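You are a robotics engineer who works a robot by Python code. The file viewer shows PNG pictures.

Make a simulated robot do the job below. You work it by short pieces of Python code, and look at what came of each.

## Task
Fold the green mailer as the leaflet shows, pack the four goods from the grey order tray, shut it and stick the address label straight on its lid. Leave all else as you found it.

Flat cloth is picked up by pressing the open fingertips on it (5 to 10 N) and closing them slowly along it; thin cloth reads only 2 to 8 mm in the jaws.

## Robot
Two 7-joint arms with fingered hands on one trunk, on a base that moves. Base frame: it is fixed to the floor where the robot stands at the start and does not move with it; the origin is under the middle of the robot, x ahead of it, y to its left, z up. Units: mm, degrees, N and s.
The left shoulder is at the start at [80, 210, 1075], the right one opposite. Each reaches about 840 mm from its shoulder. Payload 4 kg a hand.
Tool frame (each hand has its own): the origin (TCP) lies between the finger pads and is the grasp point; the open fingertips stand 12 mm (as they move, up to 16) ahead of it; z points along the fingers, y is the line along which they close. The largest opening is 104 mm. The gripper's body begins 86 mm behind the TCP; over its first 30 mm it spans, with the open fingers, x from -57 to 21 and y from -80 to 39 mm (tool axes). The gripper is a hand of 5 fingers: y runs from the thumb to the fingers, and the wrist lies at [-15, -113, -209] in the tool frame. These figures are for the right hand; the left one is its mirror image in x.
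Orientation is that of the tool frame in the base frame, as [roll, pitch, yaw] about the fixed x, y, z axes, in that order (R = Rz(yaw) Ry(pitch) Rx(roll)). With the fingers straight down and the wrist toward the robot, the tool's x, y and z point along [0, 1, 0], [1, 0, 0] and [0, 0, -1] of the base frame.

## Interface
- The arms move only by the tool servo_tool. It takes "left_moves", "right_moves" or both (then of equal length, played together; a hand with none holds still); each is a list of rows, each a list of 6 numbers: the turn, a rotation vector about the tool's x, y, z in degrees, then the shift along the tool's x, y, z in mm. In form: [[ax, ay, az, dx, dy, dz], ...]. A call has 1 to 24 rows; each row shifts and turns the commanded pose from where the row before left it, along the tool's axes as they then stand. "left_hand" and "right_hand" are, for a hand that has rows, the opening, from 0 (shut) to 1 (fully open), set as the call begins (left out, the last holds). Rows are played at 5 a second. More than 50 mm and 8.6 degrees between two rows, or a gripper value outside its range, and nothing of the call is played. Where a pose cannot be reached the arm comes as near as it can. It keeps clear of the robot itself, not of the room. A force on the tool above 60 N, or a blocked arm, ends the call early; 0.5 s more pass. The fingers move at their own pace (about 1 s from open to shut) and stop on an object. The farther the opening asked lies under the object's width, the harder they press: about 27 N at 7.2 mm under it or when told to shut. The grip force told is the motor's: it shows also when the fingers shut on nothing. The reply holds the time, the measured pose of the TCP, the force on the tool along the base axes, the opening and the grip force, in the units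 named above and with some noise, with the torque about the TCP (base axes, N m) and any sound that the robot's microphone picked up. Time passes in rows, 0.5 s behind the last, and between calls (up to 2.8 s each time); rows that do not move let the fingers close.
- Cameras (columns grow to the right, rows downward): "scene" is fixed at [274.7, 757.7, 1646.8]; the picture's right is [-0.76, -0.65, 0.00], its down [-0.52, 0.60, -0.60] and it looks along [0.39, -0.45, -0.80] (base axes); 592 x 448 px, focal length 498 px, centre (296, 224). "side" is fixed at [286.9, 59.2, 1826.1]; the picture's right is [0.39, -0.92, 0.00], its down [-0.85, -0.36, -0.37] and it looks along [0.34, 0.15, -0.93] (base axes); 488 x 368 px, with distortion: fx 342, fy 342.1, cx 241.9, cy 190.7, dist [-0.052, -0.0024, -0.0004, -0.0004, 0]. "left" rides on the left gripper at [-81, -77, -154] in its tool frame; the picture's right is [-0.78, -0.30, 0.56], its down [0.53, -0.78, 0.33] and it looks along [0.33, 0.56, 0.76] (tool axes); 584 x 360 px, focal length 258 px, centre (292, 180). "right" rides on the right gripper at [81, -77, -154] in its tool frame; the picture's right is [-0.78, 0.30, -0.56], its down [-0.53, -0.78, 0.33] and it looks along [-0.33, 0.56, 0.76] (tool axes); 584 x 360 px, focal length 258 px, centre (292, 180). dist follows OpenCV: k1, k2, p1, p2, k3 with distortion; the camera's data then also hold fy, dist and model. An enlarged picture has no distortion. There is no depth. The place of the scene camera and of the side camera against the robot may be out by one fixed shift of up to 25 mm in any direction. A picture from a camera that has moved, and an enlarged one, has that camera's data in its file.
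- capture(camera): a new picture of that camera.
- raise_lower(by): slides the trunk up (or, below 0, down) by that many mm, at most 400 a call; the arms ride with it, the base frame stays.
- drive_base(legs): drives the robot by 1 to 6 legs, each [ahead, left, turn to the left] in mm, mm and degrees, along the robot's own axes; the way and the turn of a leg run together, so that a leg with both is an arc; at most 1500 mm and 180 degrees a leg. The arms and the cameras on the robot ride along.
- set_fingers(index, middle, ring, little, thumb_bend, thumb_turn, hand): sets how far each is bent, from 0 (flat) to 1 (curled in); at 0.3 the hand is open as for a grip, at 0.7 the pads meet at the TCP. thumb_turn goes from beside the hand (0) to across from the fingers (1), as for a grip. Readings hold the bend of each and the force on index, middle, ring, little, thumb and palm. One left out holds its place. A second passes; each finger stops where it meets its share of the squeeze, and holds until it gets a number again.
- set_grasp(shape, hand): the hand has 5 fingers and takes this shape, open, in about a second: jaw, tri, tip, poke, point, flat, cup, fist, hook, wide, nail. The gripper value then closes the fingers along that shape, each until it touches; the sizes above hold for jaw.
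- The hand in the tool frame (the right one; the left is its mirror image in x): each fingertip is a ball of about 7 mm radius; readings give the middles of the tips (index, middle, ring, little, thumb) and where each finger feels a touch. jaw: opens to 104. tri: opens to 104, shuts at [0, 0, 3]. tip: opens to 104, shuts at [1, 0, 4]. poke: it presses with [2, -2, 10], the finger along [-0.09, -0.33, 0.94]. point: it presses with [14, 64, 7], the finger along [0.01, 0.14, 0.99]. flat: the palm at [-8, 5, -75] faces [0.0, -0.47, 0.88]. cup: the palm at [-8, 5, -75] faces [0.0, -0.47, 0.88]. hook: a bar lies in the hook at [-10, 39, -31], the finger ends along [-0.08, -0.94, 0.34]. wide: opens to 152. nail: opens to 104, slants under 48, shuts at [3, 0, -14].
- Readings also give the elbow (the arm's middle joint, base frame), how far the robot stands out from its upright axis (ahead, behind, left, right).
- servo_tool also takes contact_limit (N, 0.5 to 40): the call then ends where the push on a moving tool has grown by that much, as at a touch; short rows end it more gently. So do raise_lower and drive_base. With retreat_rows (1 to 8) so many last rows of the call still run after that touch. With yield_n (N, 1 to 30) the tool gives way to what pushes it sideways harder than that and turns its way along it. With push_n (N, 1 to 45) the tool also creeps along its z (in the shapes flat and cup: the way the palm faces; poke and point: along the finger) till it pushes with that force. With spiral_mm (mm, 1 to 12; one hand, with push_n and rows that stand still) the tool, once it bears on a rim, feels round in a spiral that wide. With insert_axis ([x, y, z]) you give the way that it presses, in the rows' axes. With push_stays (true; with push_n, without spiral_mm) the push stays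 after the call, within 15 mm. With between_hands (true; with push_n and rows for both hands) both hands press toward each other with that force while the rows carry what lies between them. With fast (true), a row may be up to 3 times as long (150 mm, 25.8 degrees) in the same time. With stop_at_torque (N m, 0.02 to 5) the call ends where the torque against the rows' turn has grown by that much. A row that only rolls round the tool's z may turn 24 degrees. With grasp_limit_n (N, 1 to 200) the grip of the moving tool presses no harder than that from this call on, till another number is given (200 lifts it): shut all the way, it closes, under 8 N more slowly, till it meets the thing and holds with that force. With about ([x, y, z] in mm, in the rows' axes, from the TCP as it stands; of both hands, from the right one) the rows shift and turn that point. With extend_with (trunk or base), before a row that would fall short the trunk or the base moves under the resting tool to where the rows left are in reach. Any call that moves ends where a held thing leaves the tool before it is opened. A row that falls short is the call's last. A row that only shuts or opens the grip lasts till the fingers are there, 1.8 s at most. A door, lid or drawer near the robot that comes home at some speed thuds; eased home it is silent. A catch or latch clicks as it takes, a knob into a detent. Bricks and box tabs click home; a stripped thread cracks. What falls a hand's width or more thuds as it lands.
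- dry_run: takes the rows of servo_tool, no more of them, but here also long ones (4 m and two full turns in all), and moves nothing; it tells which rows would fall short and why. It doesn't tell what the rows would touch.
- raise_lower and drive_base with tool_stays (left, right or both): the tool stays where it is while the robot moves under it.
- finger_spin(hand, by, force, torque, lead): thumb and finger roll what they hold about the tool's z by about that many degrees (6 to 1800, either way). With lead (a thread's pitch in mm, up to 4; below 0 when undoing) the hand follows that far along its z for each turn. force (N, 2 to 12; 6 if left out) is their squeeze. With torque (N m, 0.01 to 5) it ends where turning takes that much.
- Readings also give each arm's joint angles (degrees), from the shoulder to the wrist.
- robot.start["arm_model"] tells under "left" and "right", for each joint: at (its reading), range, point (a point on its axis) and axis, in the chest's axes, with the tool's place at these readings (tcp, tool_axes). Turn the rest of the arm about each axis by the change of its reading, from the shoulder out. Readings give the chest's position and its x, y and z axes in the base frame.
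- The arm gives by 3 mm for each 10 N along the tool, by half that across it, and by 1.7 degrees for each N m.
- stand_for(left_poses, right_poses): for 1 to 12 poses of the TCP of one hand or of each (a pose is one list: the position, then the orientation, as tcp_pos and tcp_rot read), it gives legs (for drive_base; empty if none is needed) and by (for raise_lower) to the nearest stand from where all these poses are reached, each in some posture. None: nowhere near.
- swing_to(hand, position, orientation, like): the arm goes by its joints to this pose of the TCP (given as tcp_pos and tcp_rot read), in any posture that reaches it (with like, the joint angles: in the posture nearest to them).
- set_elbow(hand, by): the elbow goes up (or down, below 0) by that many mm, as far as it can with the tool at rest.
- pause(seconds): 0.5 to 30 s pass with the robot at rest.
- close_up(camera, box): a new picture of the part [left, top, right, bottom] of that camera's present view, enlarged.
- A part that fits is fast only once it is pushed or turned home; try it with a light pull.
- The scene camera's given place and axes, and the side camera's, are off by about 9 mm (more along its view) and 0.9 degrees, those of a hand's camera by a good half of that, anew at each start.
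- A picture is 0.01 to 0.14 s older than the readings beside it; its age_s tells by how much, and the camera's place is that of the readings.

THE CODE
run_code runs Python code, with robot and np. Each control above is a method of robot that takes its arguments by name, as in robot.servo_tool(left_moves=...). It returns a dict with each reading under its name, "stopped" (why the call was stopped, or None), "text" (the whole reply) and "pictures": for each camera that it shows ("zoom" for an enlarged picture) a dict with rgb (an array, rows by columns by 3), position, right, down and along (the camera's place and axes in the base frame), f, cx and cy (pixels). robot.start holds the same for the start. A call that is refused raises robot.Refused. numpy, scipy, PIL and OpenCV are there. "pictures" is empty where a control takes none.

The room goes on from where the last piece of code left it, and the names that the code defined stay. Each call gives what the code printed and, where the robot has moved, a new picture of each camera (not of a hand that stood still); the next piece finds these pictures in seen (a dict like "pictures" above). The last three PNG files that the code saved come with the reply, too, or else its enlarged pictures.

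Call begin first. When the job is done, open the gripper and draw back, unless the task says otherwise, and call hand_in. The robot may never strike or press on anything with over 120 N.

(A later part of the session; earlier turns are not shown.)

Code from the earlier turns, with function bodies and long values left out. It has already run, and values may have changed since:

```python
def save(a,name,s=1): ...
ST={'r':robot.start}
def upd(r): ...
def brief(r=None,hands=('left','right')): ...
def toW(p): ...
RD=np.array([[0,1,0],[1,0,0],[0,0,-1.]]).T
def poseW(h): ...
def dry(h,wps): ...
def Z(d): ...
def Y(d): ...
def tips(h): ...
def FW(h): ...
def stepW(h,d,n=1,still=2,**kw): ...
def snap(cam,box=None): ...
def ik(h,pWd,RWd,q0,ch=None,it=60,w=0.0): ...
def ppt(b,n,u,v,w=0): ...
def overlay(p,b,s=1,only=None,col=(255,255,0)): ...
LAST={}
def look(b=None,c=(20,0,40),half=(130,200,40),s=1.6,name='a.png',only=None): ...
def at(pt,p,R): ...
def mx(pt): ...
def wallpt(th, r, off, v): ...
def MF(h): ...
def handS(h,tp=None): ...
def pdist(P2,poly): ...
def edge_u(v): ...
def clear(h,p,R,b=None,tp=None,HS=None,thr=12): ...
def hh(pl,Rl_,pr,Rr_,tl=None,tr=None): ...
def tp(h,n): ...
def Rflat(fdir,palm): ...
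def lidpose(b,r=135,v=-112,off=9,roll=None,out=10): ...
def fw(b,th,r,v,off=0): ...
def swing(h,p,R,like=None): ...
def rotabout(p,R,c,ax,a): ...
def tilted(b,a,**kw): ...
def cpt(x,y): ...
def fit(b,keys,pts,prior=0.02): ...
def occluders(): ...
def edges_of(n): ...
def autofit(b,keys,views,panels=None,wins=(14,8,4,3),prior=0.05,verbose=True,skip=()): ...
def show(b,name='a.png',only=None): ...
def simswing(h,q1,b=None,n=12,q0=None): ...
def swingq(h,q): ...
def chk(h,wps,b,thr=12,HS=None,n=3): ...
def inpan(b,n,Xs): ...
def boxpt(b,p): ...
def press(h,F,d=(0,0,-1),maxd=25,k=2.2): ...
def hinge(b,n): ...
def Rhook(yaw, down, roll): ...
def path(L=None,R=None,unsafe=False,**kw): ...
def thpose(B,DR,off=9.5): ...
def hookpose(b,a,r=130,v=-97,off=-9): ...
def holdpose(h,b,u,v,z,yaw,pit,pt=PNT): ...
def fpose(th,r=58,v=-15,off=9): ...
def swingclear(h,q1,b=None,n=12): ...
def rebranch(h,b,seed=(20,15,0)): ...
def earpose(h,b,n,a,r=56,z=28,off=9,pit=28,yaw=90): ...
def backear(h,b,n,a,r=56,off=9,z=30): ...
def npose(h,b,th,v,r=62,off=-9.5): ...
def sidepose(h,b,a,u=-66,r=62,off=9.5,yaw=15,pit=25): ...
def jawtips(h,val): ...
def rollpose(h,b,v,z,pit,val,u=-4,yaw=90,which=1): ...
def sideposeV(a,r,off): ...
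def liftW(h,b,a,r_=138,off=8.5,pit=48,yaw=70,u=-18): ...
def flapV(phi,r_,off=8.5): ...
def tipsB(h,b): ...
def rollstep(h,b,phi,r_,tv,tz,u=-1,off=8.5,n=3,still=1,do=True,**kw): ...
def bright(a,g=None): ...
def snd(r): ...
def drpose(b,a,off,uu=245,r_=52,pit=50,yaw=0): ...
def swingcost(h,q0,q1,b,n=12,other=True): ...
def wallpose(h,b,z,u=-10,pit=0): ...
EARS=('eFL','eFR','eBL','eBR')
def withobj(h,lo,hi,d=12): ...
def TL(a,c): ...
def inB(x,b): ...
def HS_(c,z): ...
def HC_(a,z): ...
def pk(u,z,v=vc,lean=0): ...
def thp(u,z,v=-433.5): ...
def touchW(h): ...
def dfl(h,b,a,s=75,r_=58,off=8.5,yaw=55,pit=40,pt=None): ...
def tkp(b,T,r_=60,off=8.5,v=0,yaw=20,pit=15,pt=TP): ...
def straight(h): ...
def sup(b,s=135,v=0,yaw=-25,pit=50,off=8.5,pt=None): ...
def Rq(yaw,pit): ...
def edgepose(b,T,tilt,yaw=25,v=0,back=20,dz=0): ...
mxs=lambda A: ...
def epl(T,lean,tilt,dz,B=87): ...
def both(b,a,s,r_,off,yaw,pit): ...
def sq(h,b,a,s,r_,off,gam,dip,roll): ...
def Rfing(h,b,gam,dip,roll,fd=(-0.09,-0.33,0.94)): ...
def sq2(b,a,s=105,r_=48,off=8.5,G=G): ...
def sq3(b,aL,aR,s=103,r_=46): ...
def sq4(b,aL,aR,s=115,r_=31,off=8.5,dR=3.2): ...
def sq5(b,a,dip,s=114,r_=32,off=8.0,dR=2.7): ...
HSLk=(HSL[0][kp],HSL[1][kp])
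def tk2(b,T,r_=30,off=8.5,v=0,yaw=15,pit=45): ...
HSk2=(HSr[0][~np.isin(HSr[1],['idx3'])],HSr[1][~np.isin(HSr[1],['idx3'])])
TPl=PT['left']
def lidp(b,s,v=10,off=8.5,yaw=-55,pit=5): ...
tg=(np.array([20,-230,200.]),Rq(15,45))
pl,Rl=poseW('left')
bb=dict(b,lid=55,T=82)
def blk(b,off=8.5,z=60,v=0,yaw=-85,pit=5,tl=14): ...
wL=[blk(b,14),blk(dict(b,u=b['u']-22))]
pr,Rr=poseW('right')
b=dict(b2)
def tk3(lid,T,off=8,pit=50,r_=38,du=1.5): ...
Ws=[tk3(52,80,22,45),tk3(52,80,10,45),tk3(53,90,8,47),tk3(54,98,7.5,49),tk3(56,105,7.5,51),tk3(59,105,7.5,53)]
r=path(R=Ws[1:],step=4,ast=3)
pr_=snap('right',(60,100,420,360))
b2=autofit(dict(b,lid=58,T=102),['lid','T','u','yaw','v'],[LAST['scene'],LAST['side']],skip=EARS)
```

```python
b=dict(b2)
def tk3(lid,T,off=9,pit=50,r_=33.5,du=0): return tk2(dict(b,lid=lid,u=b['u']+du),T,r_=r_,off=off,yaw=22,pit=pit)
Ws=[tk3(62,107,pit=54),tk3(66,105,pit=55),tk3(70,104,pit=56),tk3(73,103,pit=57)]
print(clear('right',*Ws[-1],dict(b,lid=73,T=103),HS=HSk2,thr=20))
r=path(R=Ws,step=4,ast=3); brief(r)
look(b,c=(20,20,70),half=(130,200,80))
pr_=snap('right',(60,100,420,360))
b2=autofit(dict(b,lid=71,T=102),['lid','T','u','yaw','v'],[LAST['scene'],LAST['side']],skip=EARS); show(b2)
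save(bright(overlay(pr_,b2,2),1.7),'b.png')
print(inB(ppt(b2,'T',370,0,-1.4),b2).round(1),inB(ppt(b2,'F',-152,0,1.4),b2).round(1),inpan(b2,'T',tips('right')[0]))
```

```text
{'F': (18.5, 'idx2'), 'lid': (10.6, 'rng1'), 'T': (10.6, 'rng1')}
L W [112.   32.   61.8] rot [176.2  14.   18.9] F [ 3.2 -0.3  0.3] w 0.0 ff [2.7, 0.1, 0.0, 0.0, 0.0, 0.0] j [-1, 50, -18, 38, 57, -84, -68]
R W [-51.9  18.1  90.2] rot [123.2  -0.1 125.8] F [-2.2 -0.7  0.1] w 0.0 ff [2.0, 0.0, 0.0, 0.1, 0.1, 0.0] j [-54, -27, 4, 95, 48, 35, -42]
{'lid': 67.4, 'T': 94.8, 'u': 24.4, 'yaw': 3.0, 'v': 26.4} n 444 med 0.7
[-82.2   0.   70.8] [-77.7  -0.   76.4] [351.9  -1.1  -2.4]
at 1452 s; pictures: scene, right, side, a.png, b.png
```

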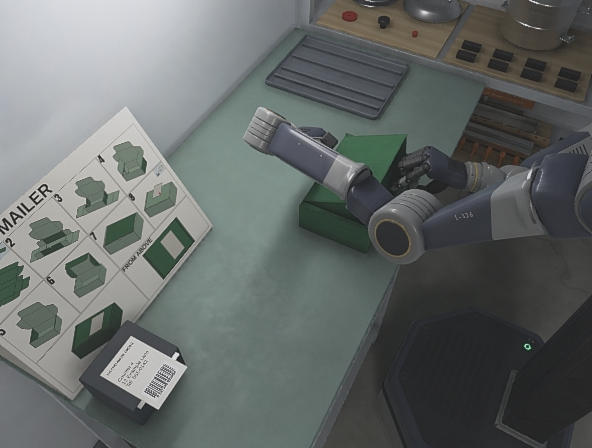

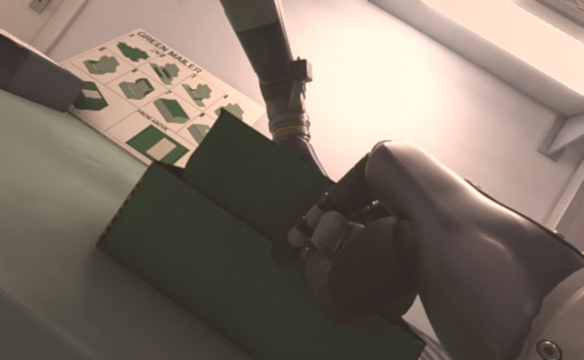

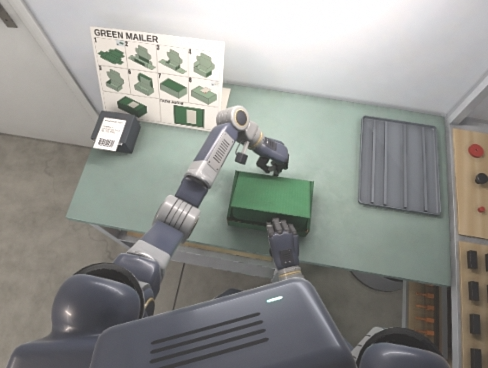

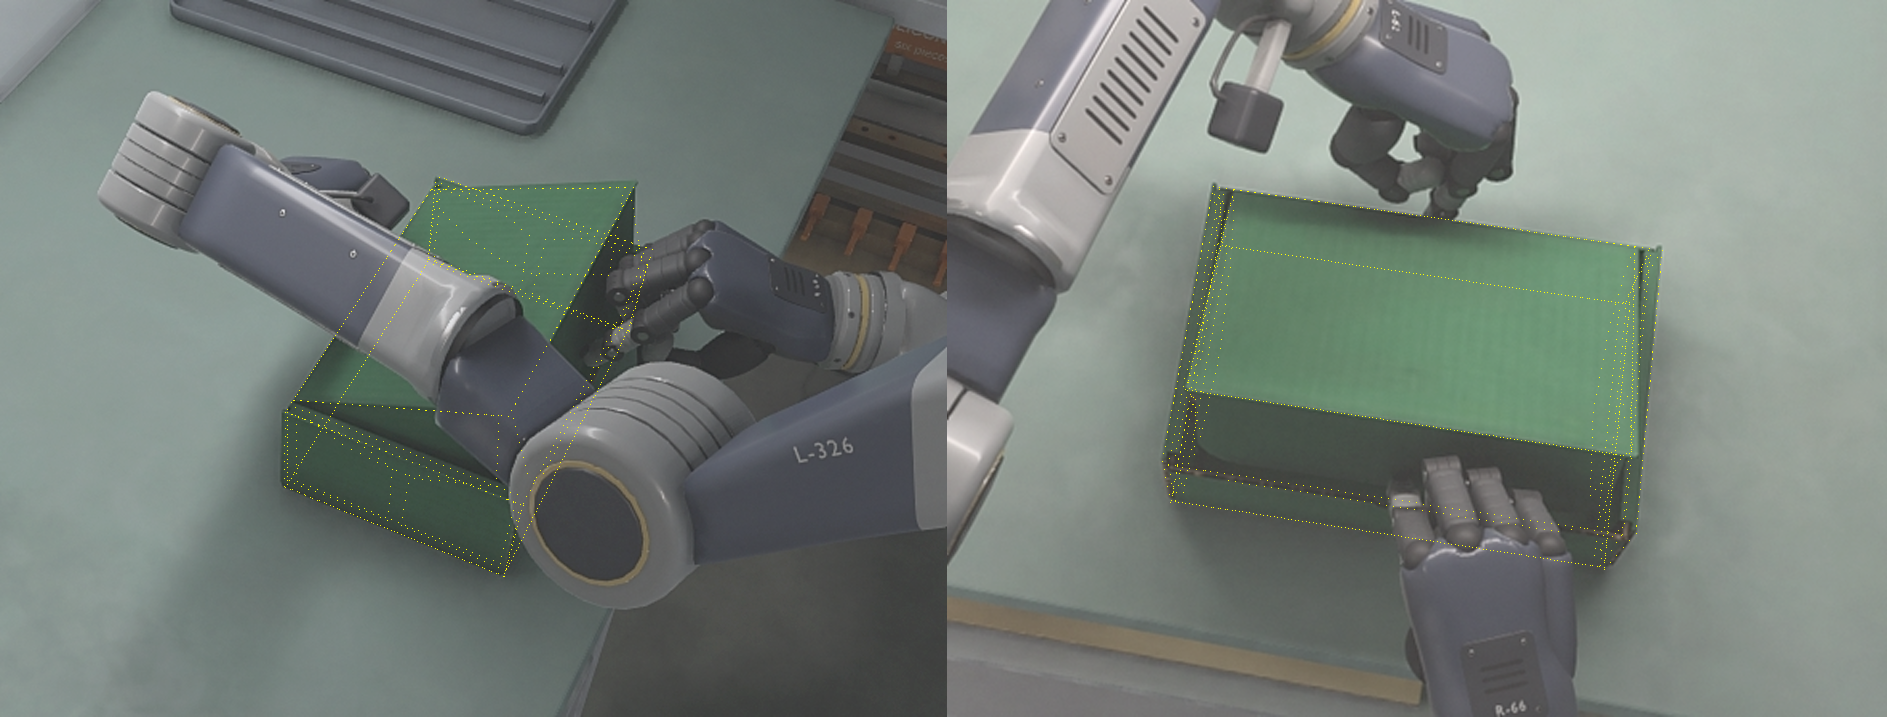

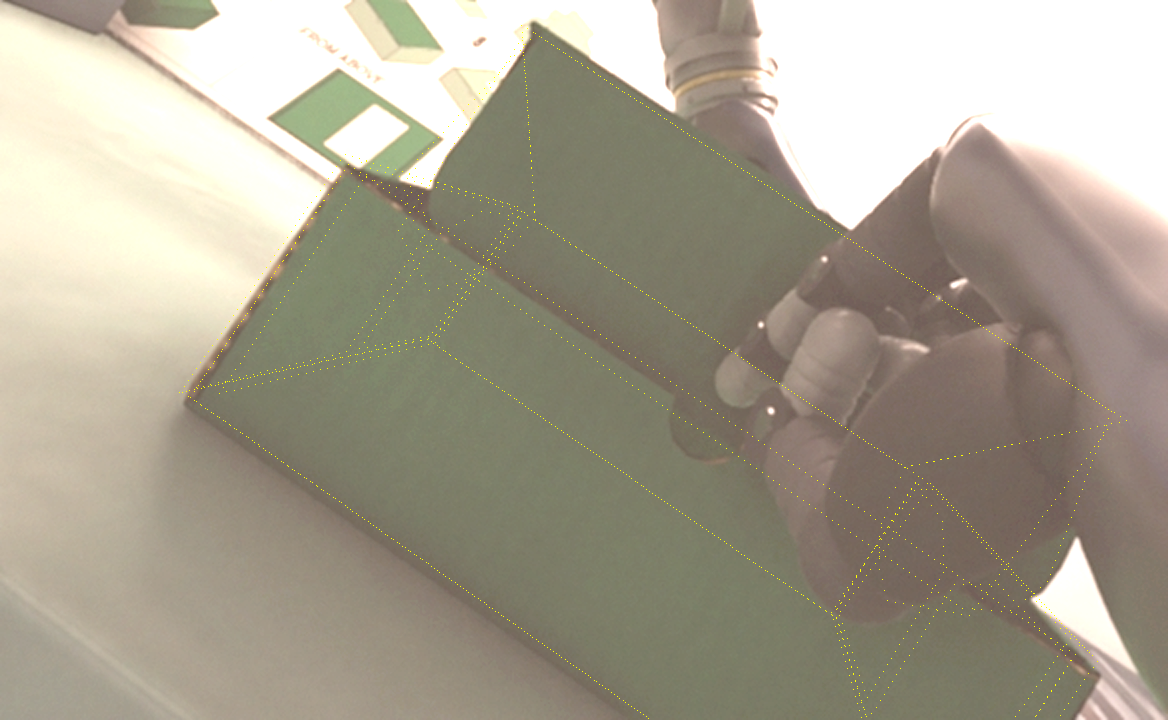

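```python
b=dict(b2,T=102)
pl,Rl=poseW('left')
def lp2(lid,s,off): return at(mx(TPl),ppt(dict(b,lid=lid,u=b['u']+2),'lid',152+s,0,-off),Rl)
wL=[(pl+[0,0,22],Rl),lp2(67.4,8,12),lp2(67.4,35,11),lp2(67.4,65,10),lp2(70,72,8),lp2(73,74,7.5)]
print([w[0].round() for w in wL]); print(clear('left',*wL[-1],dict(b,lid=73),HS=HSLk,thr=20),hh(*wL[-1],*poseW('right')))
r=path(L=wL,step=30); brief(r)
pr,Rr=poseW('right')
r=path(R=[(pr+[-10,0,3],Rr),(pr+[-35,0,10],Rr)],step=6); brief(r)
look(b,c=(20,20,70),half=(130,200,80))
b2=autofit(dict(b,lid=73,T=98),['lid','u','yaw','v'],[LAST['scene'],LAST['side']],skip=EARS); show(b2)
```

```text
[array([112.,  32.,  84.]), array([104.,  32.,  94.]), array([ 79.,  31., 104.]), array([ 51.,  29., 115.]), array([ 42.,  29., 113.]), array([ 38.,  29., 110.])]
{'lid': (14.8, 'idx2')} (np.float64(76.6), 'idx3', 'idx3')
L W [ 36.8  29.9 111. ] rot [176.1  14.   18.9] F [ 1.9 -0.1  3. ] w 0.0 ff [2.8, 0.0, 0.0, 0.0, 0.0, 0.0] j [4, 37, -21, 70, 55, -94, -52]
R W [-51.4  18.4  90.1] rot [123.2  -0.1 125.8] F [-0.3  0.8  0.3] w 0.0 ff [0.5, 0.0, 0.0, 0.1, 0.0, 0.0] j [-54, -27, 4, 95, 48, 35, -42]
L W [ 36.5  29.4 110.8] rot [176.2  14.1  19. ] F [ 1.4 -0.3  3.2] w 0.0 ff [2.7, 0.1, 0.1, 0.0, 0.0, 0.0] j [4, 37, -21, 70, 55, -94, -53]
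R W [-88.   18.3  99.3] rot [123.2  -0.1 125.8] F [0.2 0.3 0.6] w 0.0 ff [0.0, 0.0, 0.0, 0.0, 0.0, 0.1] j [-53, -32, -2, 99, 51, 40, -46]
{'lid': 74.3, 'u': 28.8, 'yaw': 2.7, 'v': 27.1} n 397 med 0.74
at 1456 s; pictures: scene, right, left, side, a.png
```

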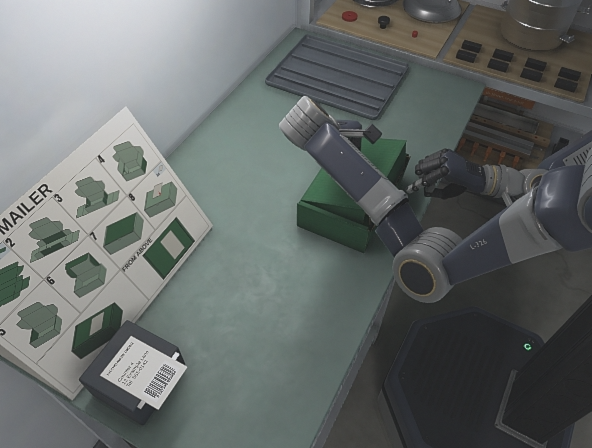

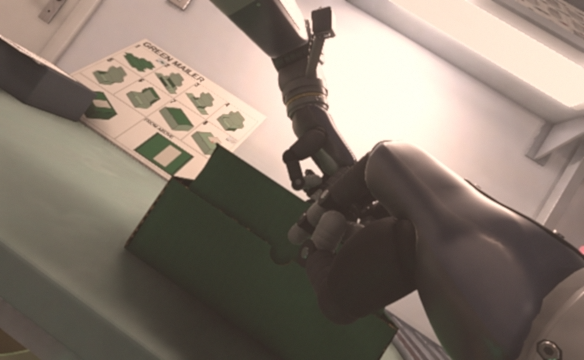

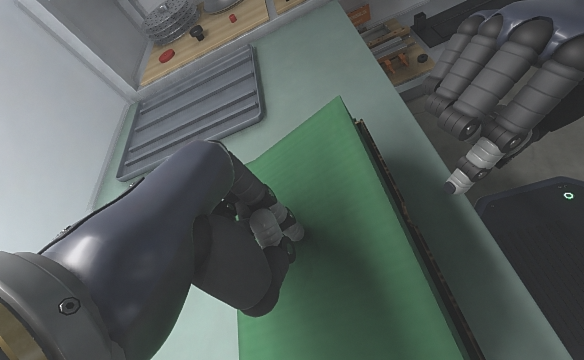

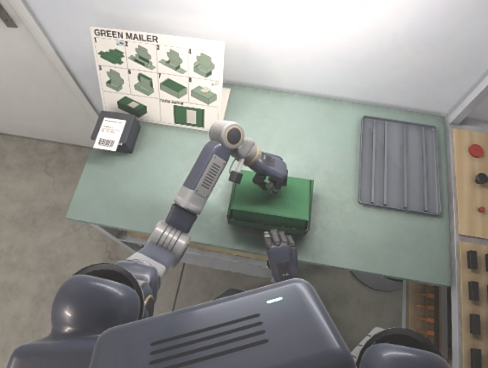

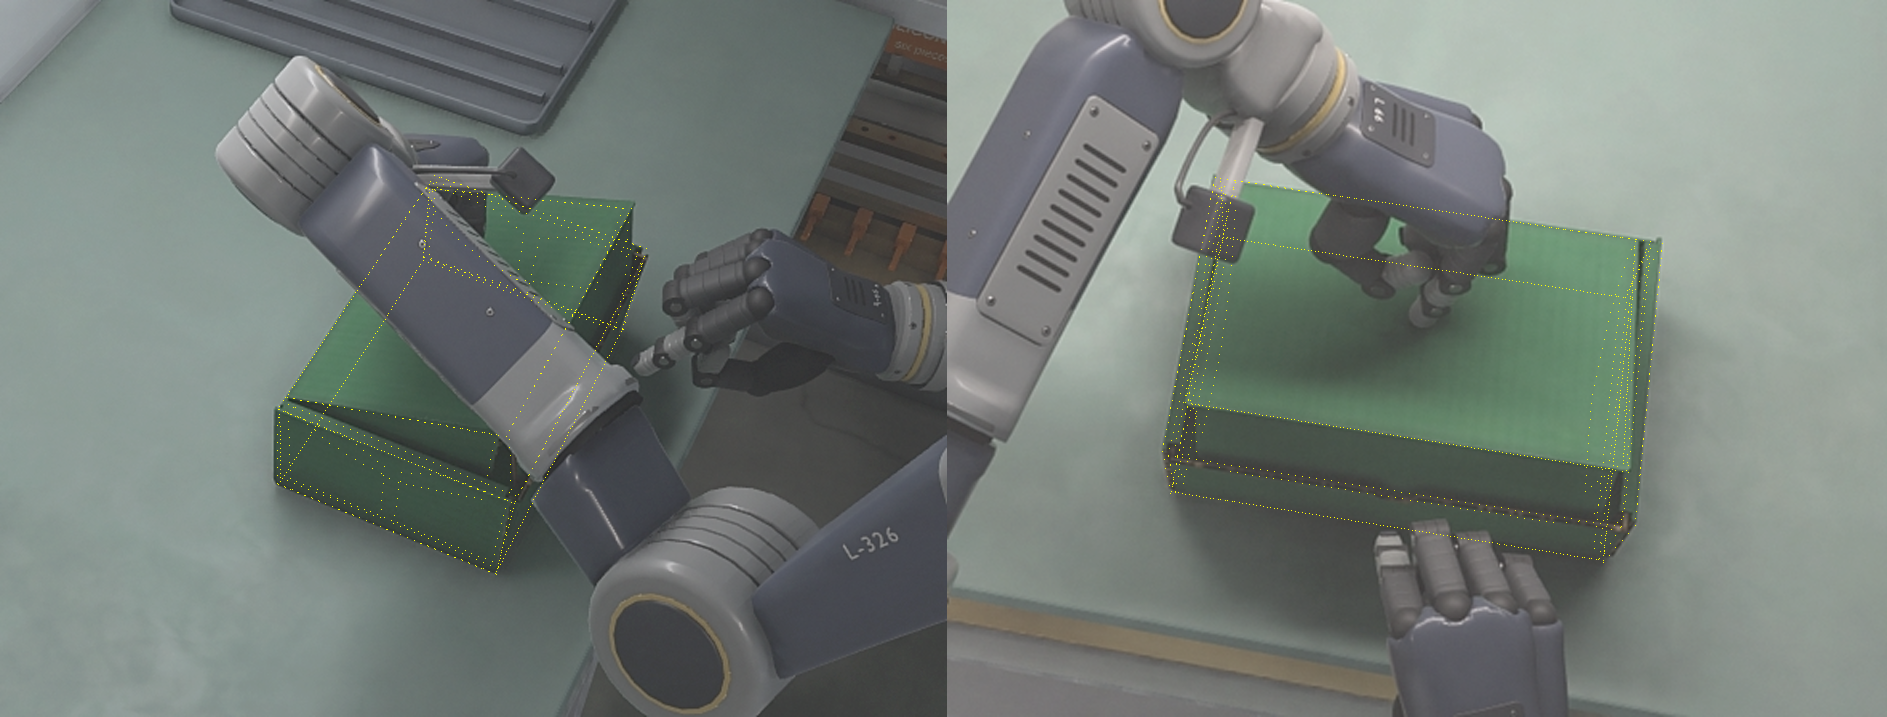

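```python
b=dict(b2)
def lp2(lid,s,off=7.5,R=Rl): return at(mx(TPl),ppt(dict(b,lid=lid),'lid',152+s,0,-off),R)
for lid in (78,82,86,89,91,93):
    r=path(L=[lp2(lid,76)],step=3); print(lid,poseW('left')[0],FW('left'),r['left_finger forces'][0])
    if FW('left')[2]>9: break
look(b,c=(20,20,60),half=(130,200,70))
b2=autofit(dict(b,lid=90,T=90),['lid','u','yaw','v'],[LAST['scene'],LAST['side']],skip=EARS); show(b2)
```

```text
78 [ 36.6  29.  104.6] [ 0.2 -0.1  2.1] 2.9
82 [35.6 29.5 98.6] [ 1.3 -1.2  1.8] 1.7
86 [34.1 28.4 94. ] [1.1 0.9 1.8] 2.3
89 [33.  28.1 89.8] [0.3 0.4 2.3] 2.0
91 [33.2 30.5 88.9] [-0.8  1.   2.1] 2.2
93 [32.1 28.6 86.1] [ 0.6 -0.1  0.9] 2.1
{'lid': 97.5, 'u': 28.8, 'yaw': 2.7, 'v': 27.3} n 373 med 0.6
at 1461 s; pictures: scene, left, side, a.png
```

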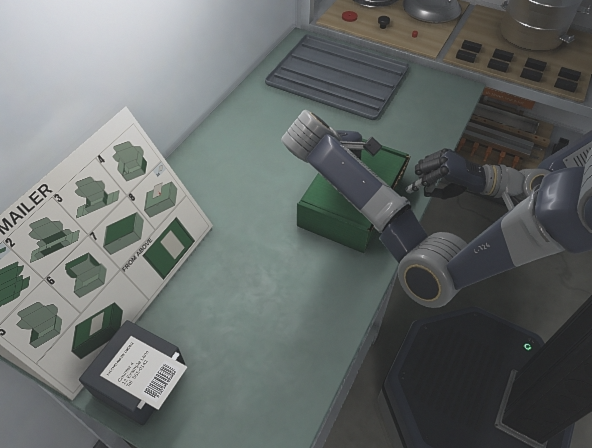

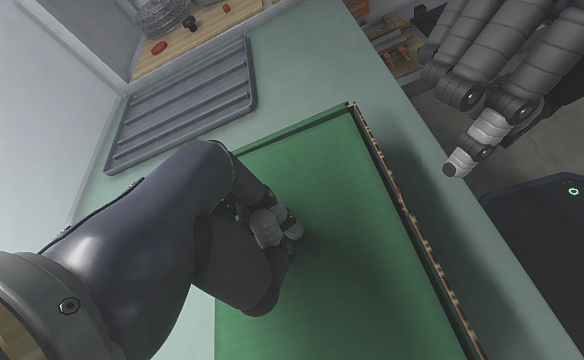

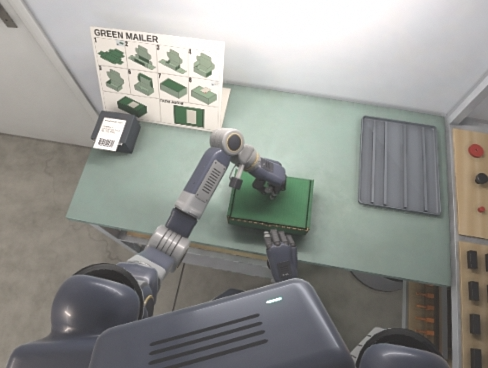

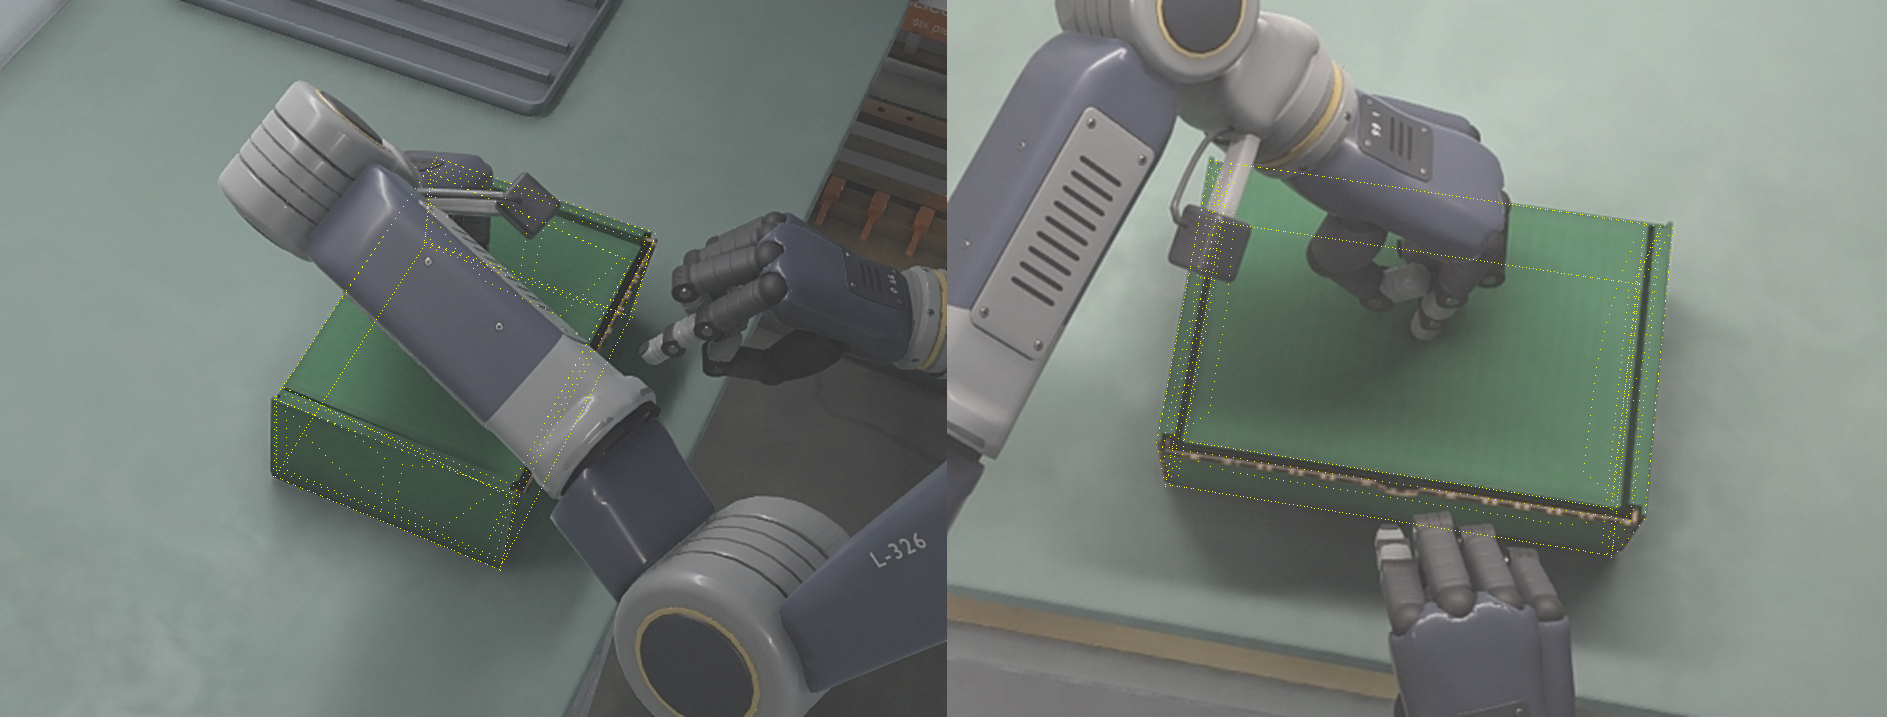

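```python
b=dict(b2,lid=93)
for i in range(5):
    r=stepW('left',(0,0,-1.5),n=1,still=3); print(poseW('left')[0],tips('left')[0],MF('left'),r['left_finger forces'][0])
    if MF('left')[2]>5.5: break
r=path(R=[(np.array([-70,-170,150.]),Rq(35,42))],step=20); brief(r,['right'])
r=upd(robot.pause(seconds=25)); print(MF('left'),r['left_finger forces'],tips('left')[0])
```

```text
[33.  27.6 83.4] [30.7 24.7 80.4] [1.  0.5 5.6] 6.4
R W [ -69.1 -171.5  152. ] rot [137.7   0.1 135.8] F [ 0.7 -0.  -0.4] w 0.0 ff [0.0, 0.0, 0.0, 0.1, 0.0, 0.1] j [-64, -66, 39, 116, 8, 19, 29]
[-0.3  1.1  4.9] [5.1, 0.0, 0.1, 0.0, 0.0, 0.0] [30.2 23.8 81. ]
at 1490 s; pictures: scene, right, side
```

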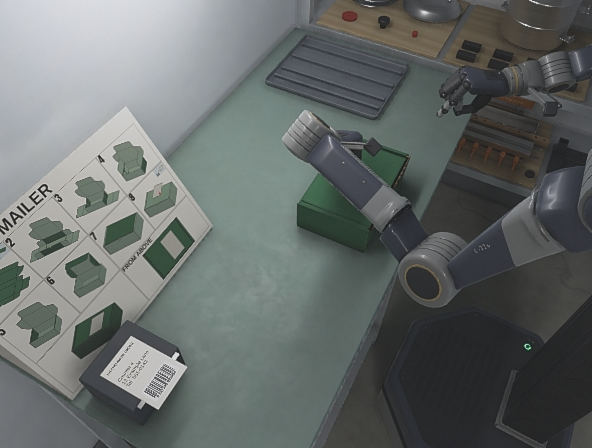

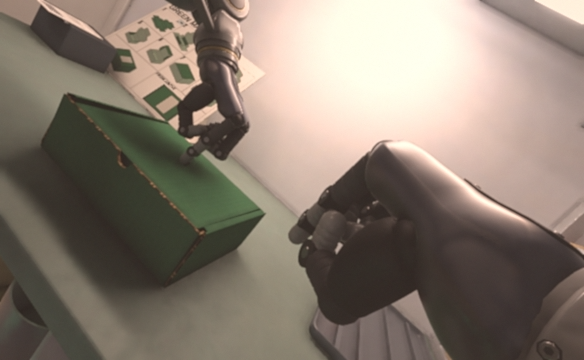

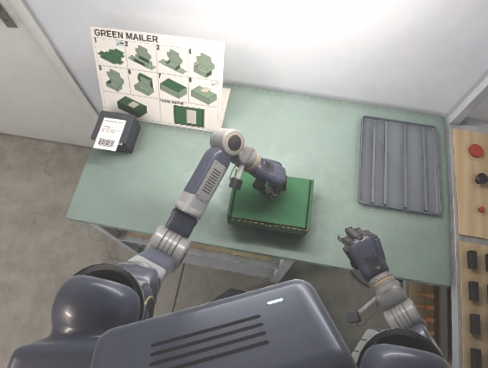

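```python
print(toW(ST['r']['right_elbow']))
pl,Rl=poseW('left')
r=path(L=[(pl+[0,0,12],Rl)],step=1.5); print(FW('left'),r['left_finger forces'])
r=path(L=[(pl+[0,0,50],Rl),(np.array([10,290,170.]),Rq(-30,35))],step=20); brief(r,['left'])
r=upd(robot.pause(seconds=2))
look(b,c=(20,20,60),half=(110,170,60))
b2=autofit(dict(b,lid=88,T=90),['lid','u','yaw','v'],[LAST['scene'],LAST['side']],skip=EARS+['T','DL','DR'] if isinstance(EARS,list) else tuple(EARS)+('T','DL','DR')); show(b2,only=['lid','F','B','SL','SR'])
pr_=snap('right',(20,70,290,300)); save(bright(pr_['rgb'],1.7),'b.png',2)
```

```text
[-489.6 -434.2  355.3]
[ 0.1 -0.  -0.2] [0.1, 0.1, 0.0, 0.0, 0.0, 0.0]
L W [ 10.8 292.1 170. ] rot [145.    0.2  70.6] F [-1.  -0.6  0.3] w 0.0 ff [0.0, 0.0, 0.0, 0.0, 0.0, 0.1] j [37, 1, 6, 108, 68, -81, -67]
{'lid': 98.7, 'u': 29.1, 'yaw': 2.9, 'v': 27.5} n 504 med 0.51
at 1497 s; pictures: scene, left, side, a.png, b.png
```

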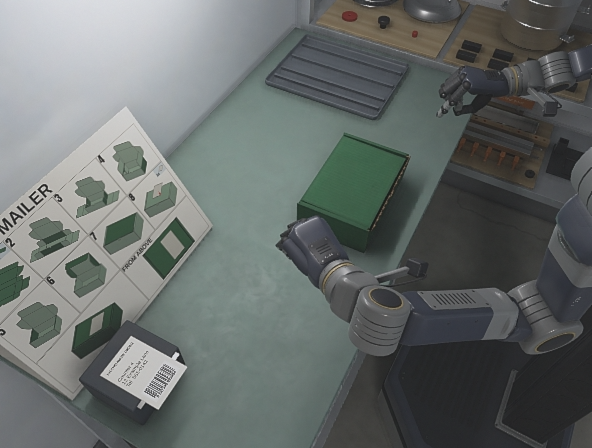

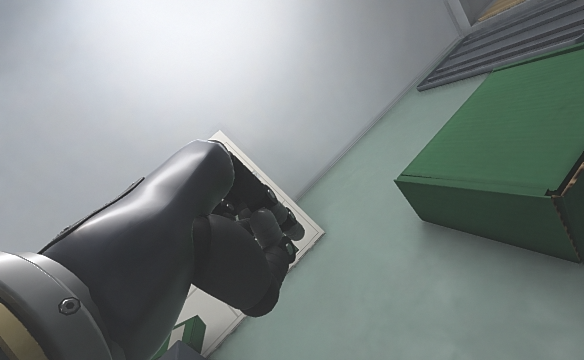

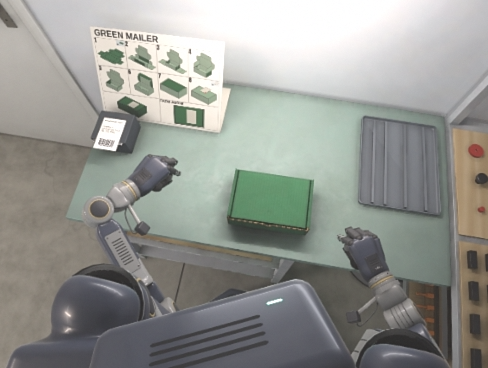

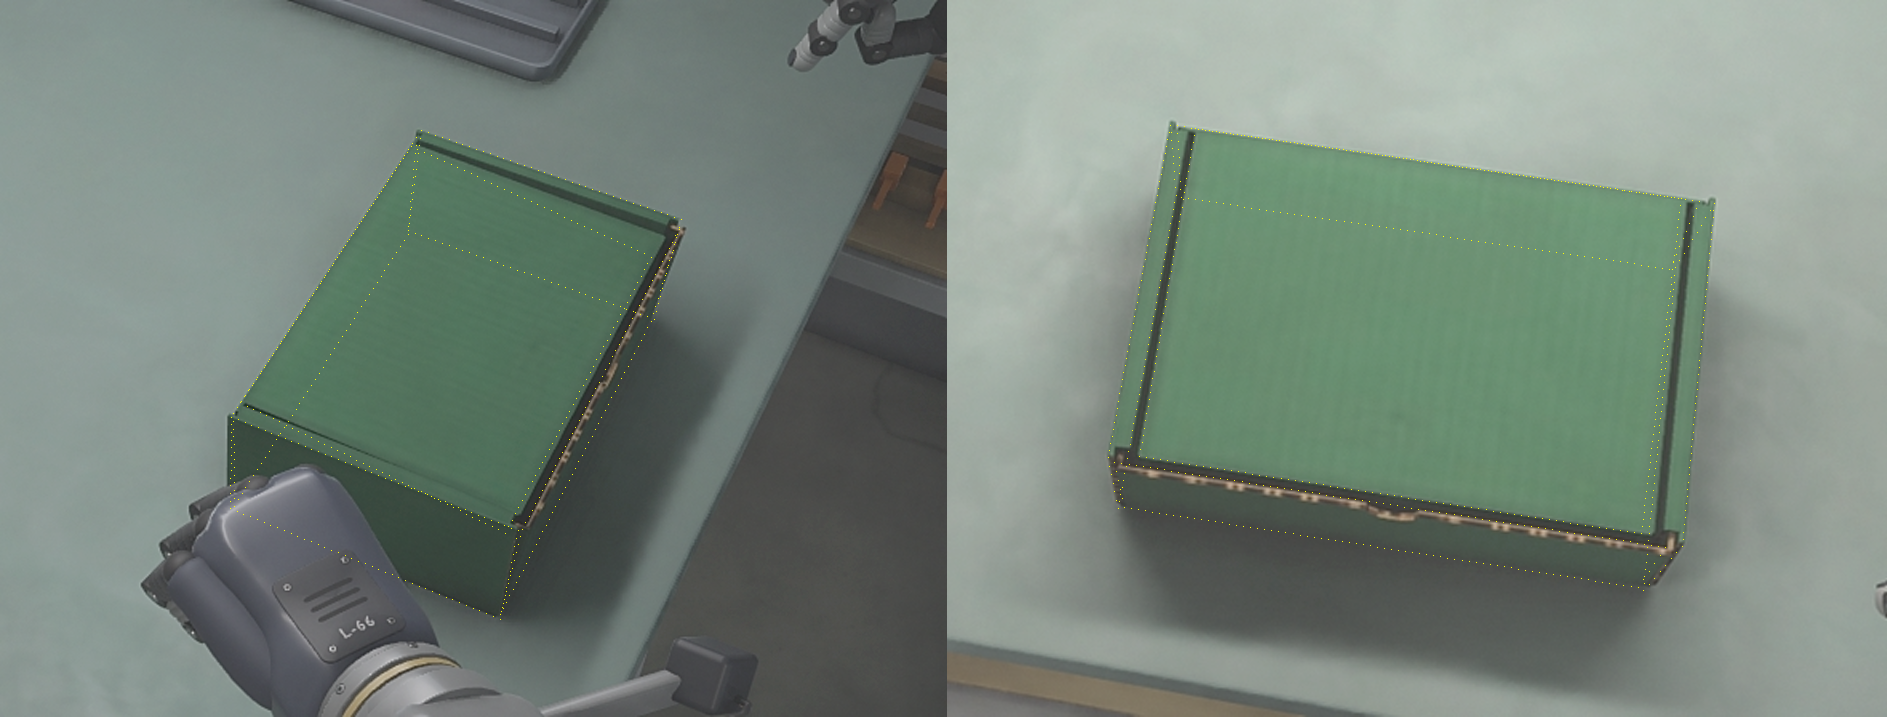

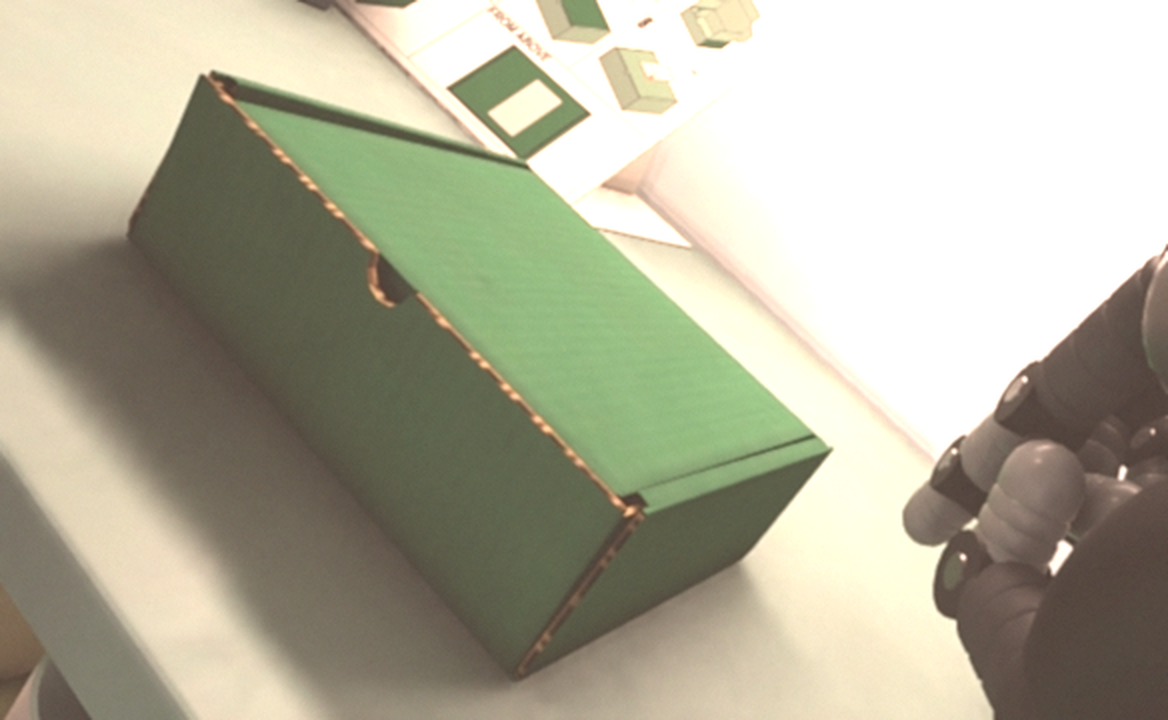

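```python
b=dict(b2,lid=92.5,T=88)
q0=np.array(ST['r']['right_joint angles'])
q1,e,m,el=ik('right',*tg,[-50,-38,56,117,79,-17,-48]); print(q1,e,el,swingcost('right',q0,q1,b))
if swingcost('right',q0,q1,b)[0]>40:
    swing('right',*tg,q1)
    q0=np.array(ST['r']['right_joint angles']); q2,e,m,el=ik('right',*tg,[-10,-18,36,117,73,-42,-60]); print(swingcost('right',q0,q2,b)); swing('right',*tg,q2)
p1=snap('scene',(70,310,200,430)); p2=snap('side',(80,100,150,160)); p3=snap('side',(165,70,225,135))
save(p1['rgb'],'a.png',2.5); save(p2['rgb'],'b.png',2.5); save(p3['rgb'],'c.png',2.5); print(p1['rgb'].shape,p2['rgb'].shape,p3['rgb'].shape)
```

```text
[-49.9 -38.   56.3 117.5  78.3 -17.1 -47.9] 0.000205908655100367 [-494.1 -326.3  232.1] (99, np.float64(25.951755283952842), np.float64(0.0))
R W [  19.2 -230.8  199. ] rot [135.1   0.3 115.6] F [ 0.2 -0.5 -0.5] w 0.0 ff [0.0, 0.0, 0.0, 0.0, 0.1, 0.0] j [-48, -38, 56, 118, 79, -18, -49]
elbow [-495.3 -319.1  230.3]
(99, np.float64(17.21898567955514), np.float64(13.743600184588956))
R W [  19.4 -230.9  199. ] rot [135.    0.3 115.7] F [-0.9 -0.1  0. ] w 0.0 ff [0.1, 0.0, 0.0, 0.0, 0.1, 0.1] j [-11, -18, 38, 118, 74, -43, -61]
elbow [-460.6 -195.   180. ]
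(448, 592, 3) (372, 488, 3) (372, 488, 3)
at 1501 s; pictures: scene, right, side, a.png, b.png, c.png
```

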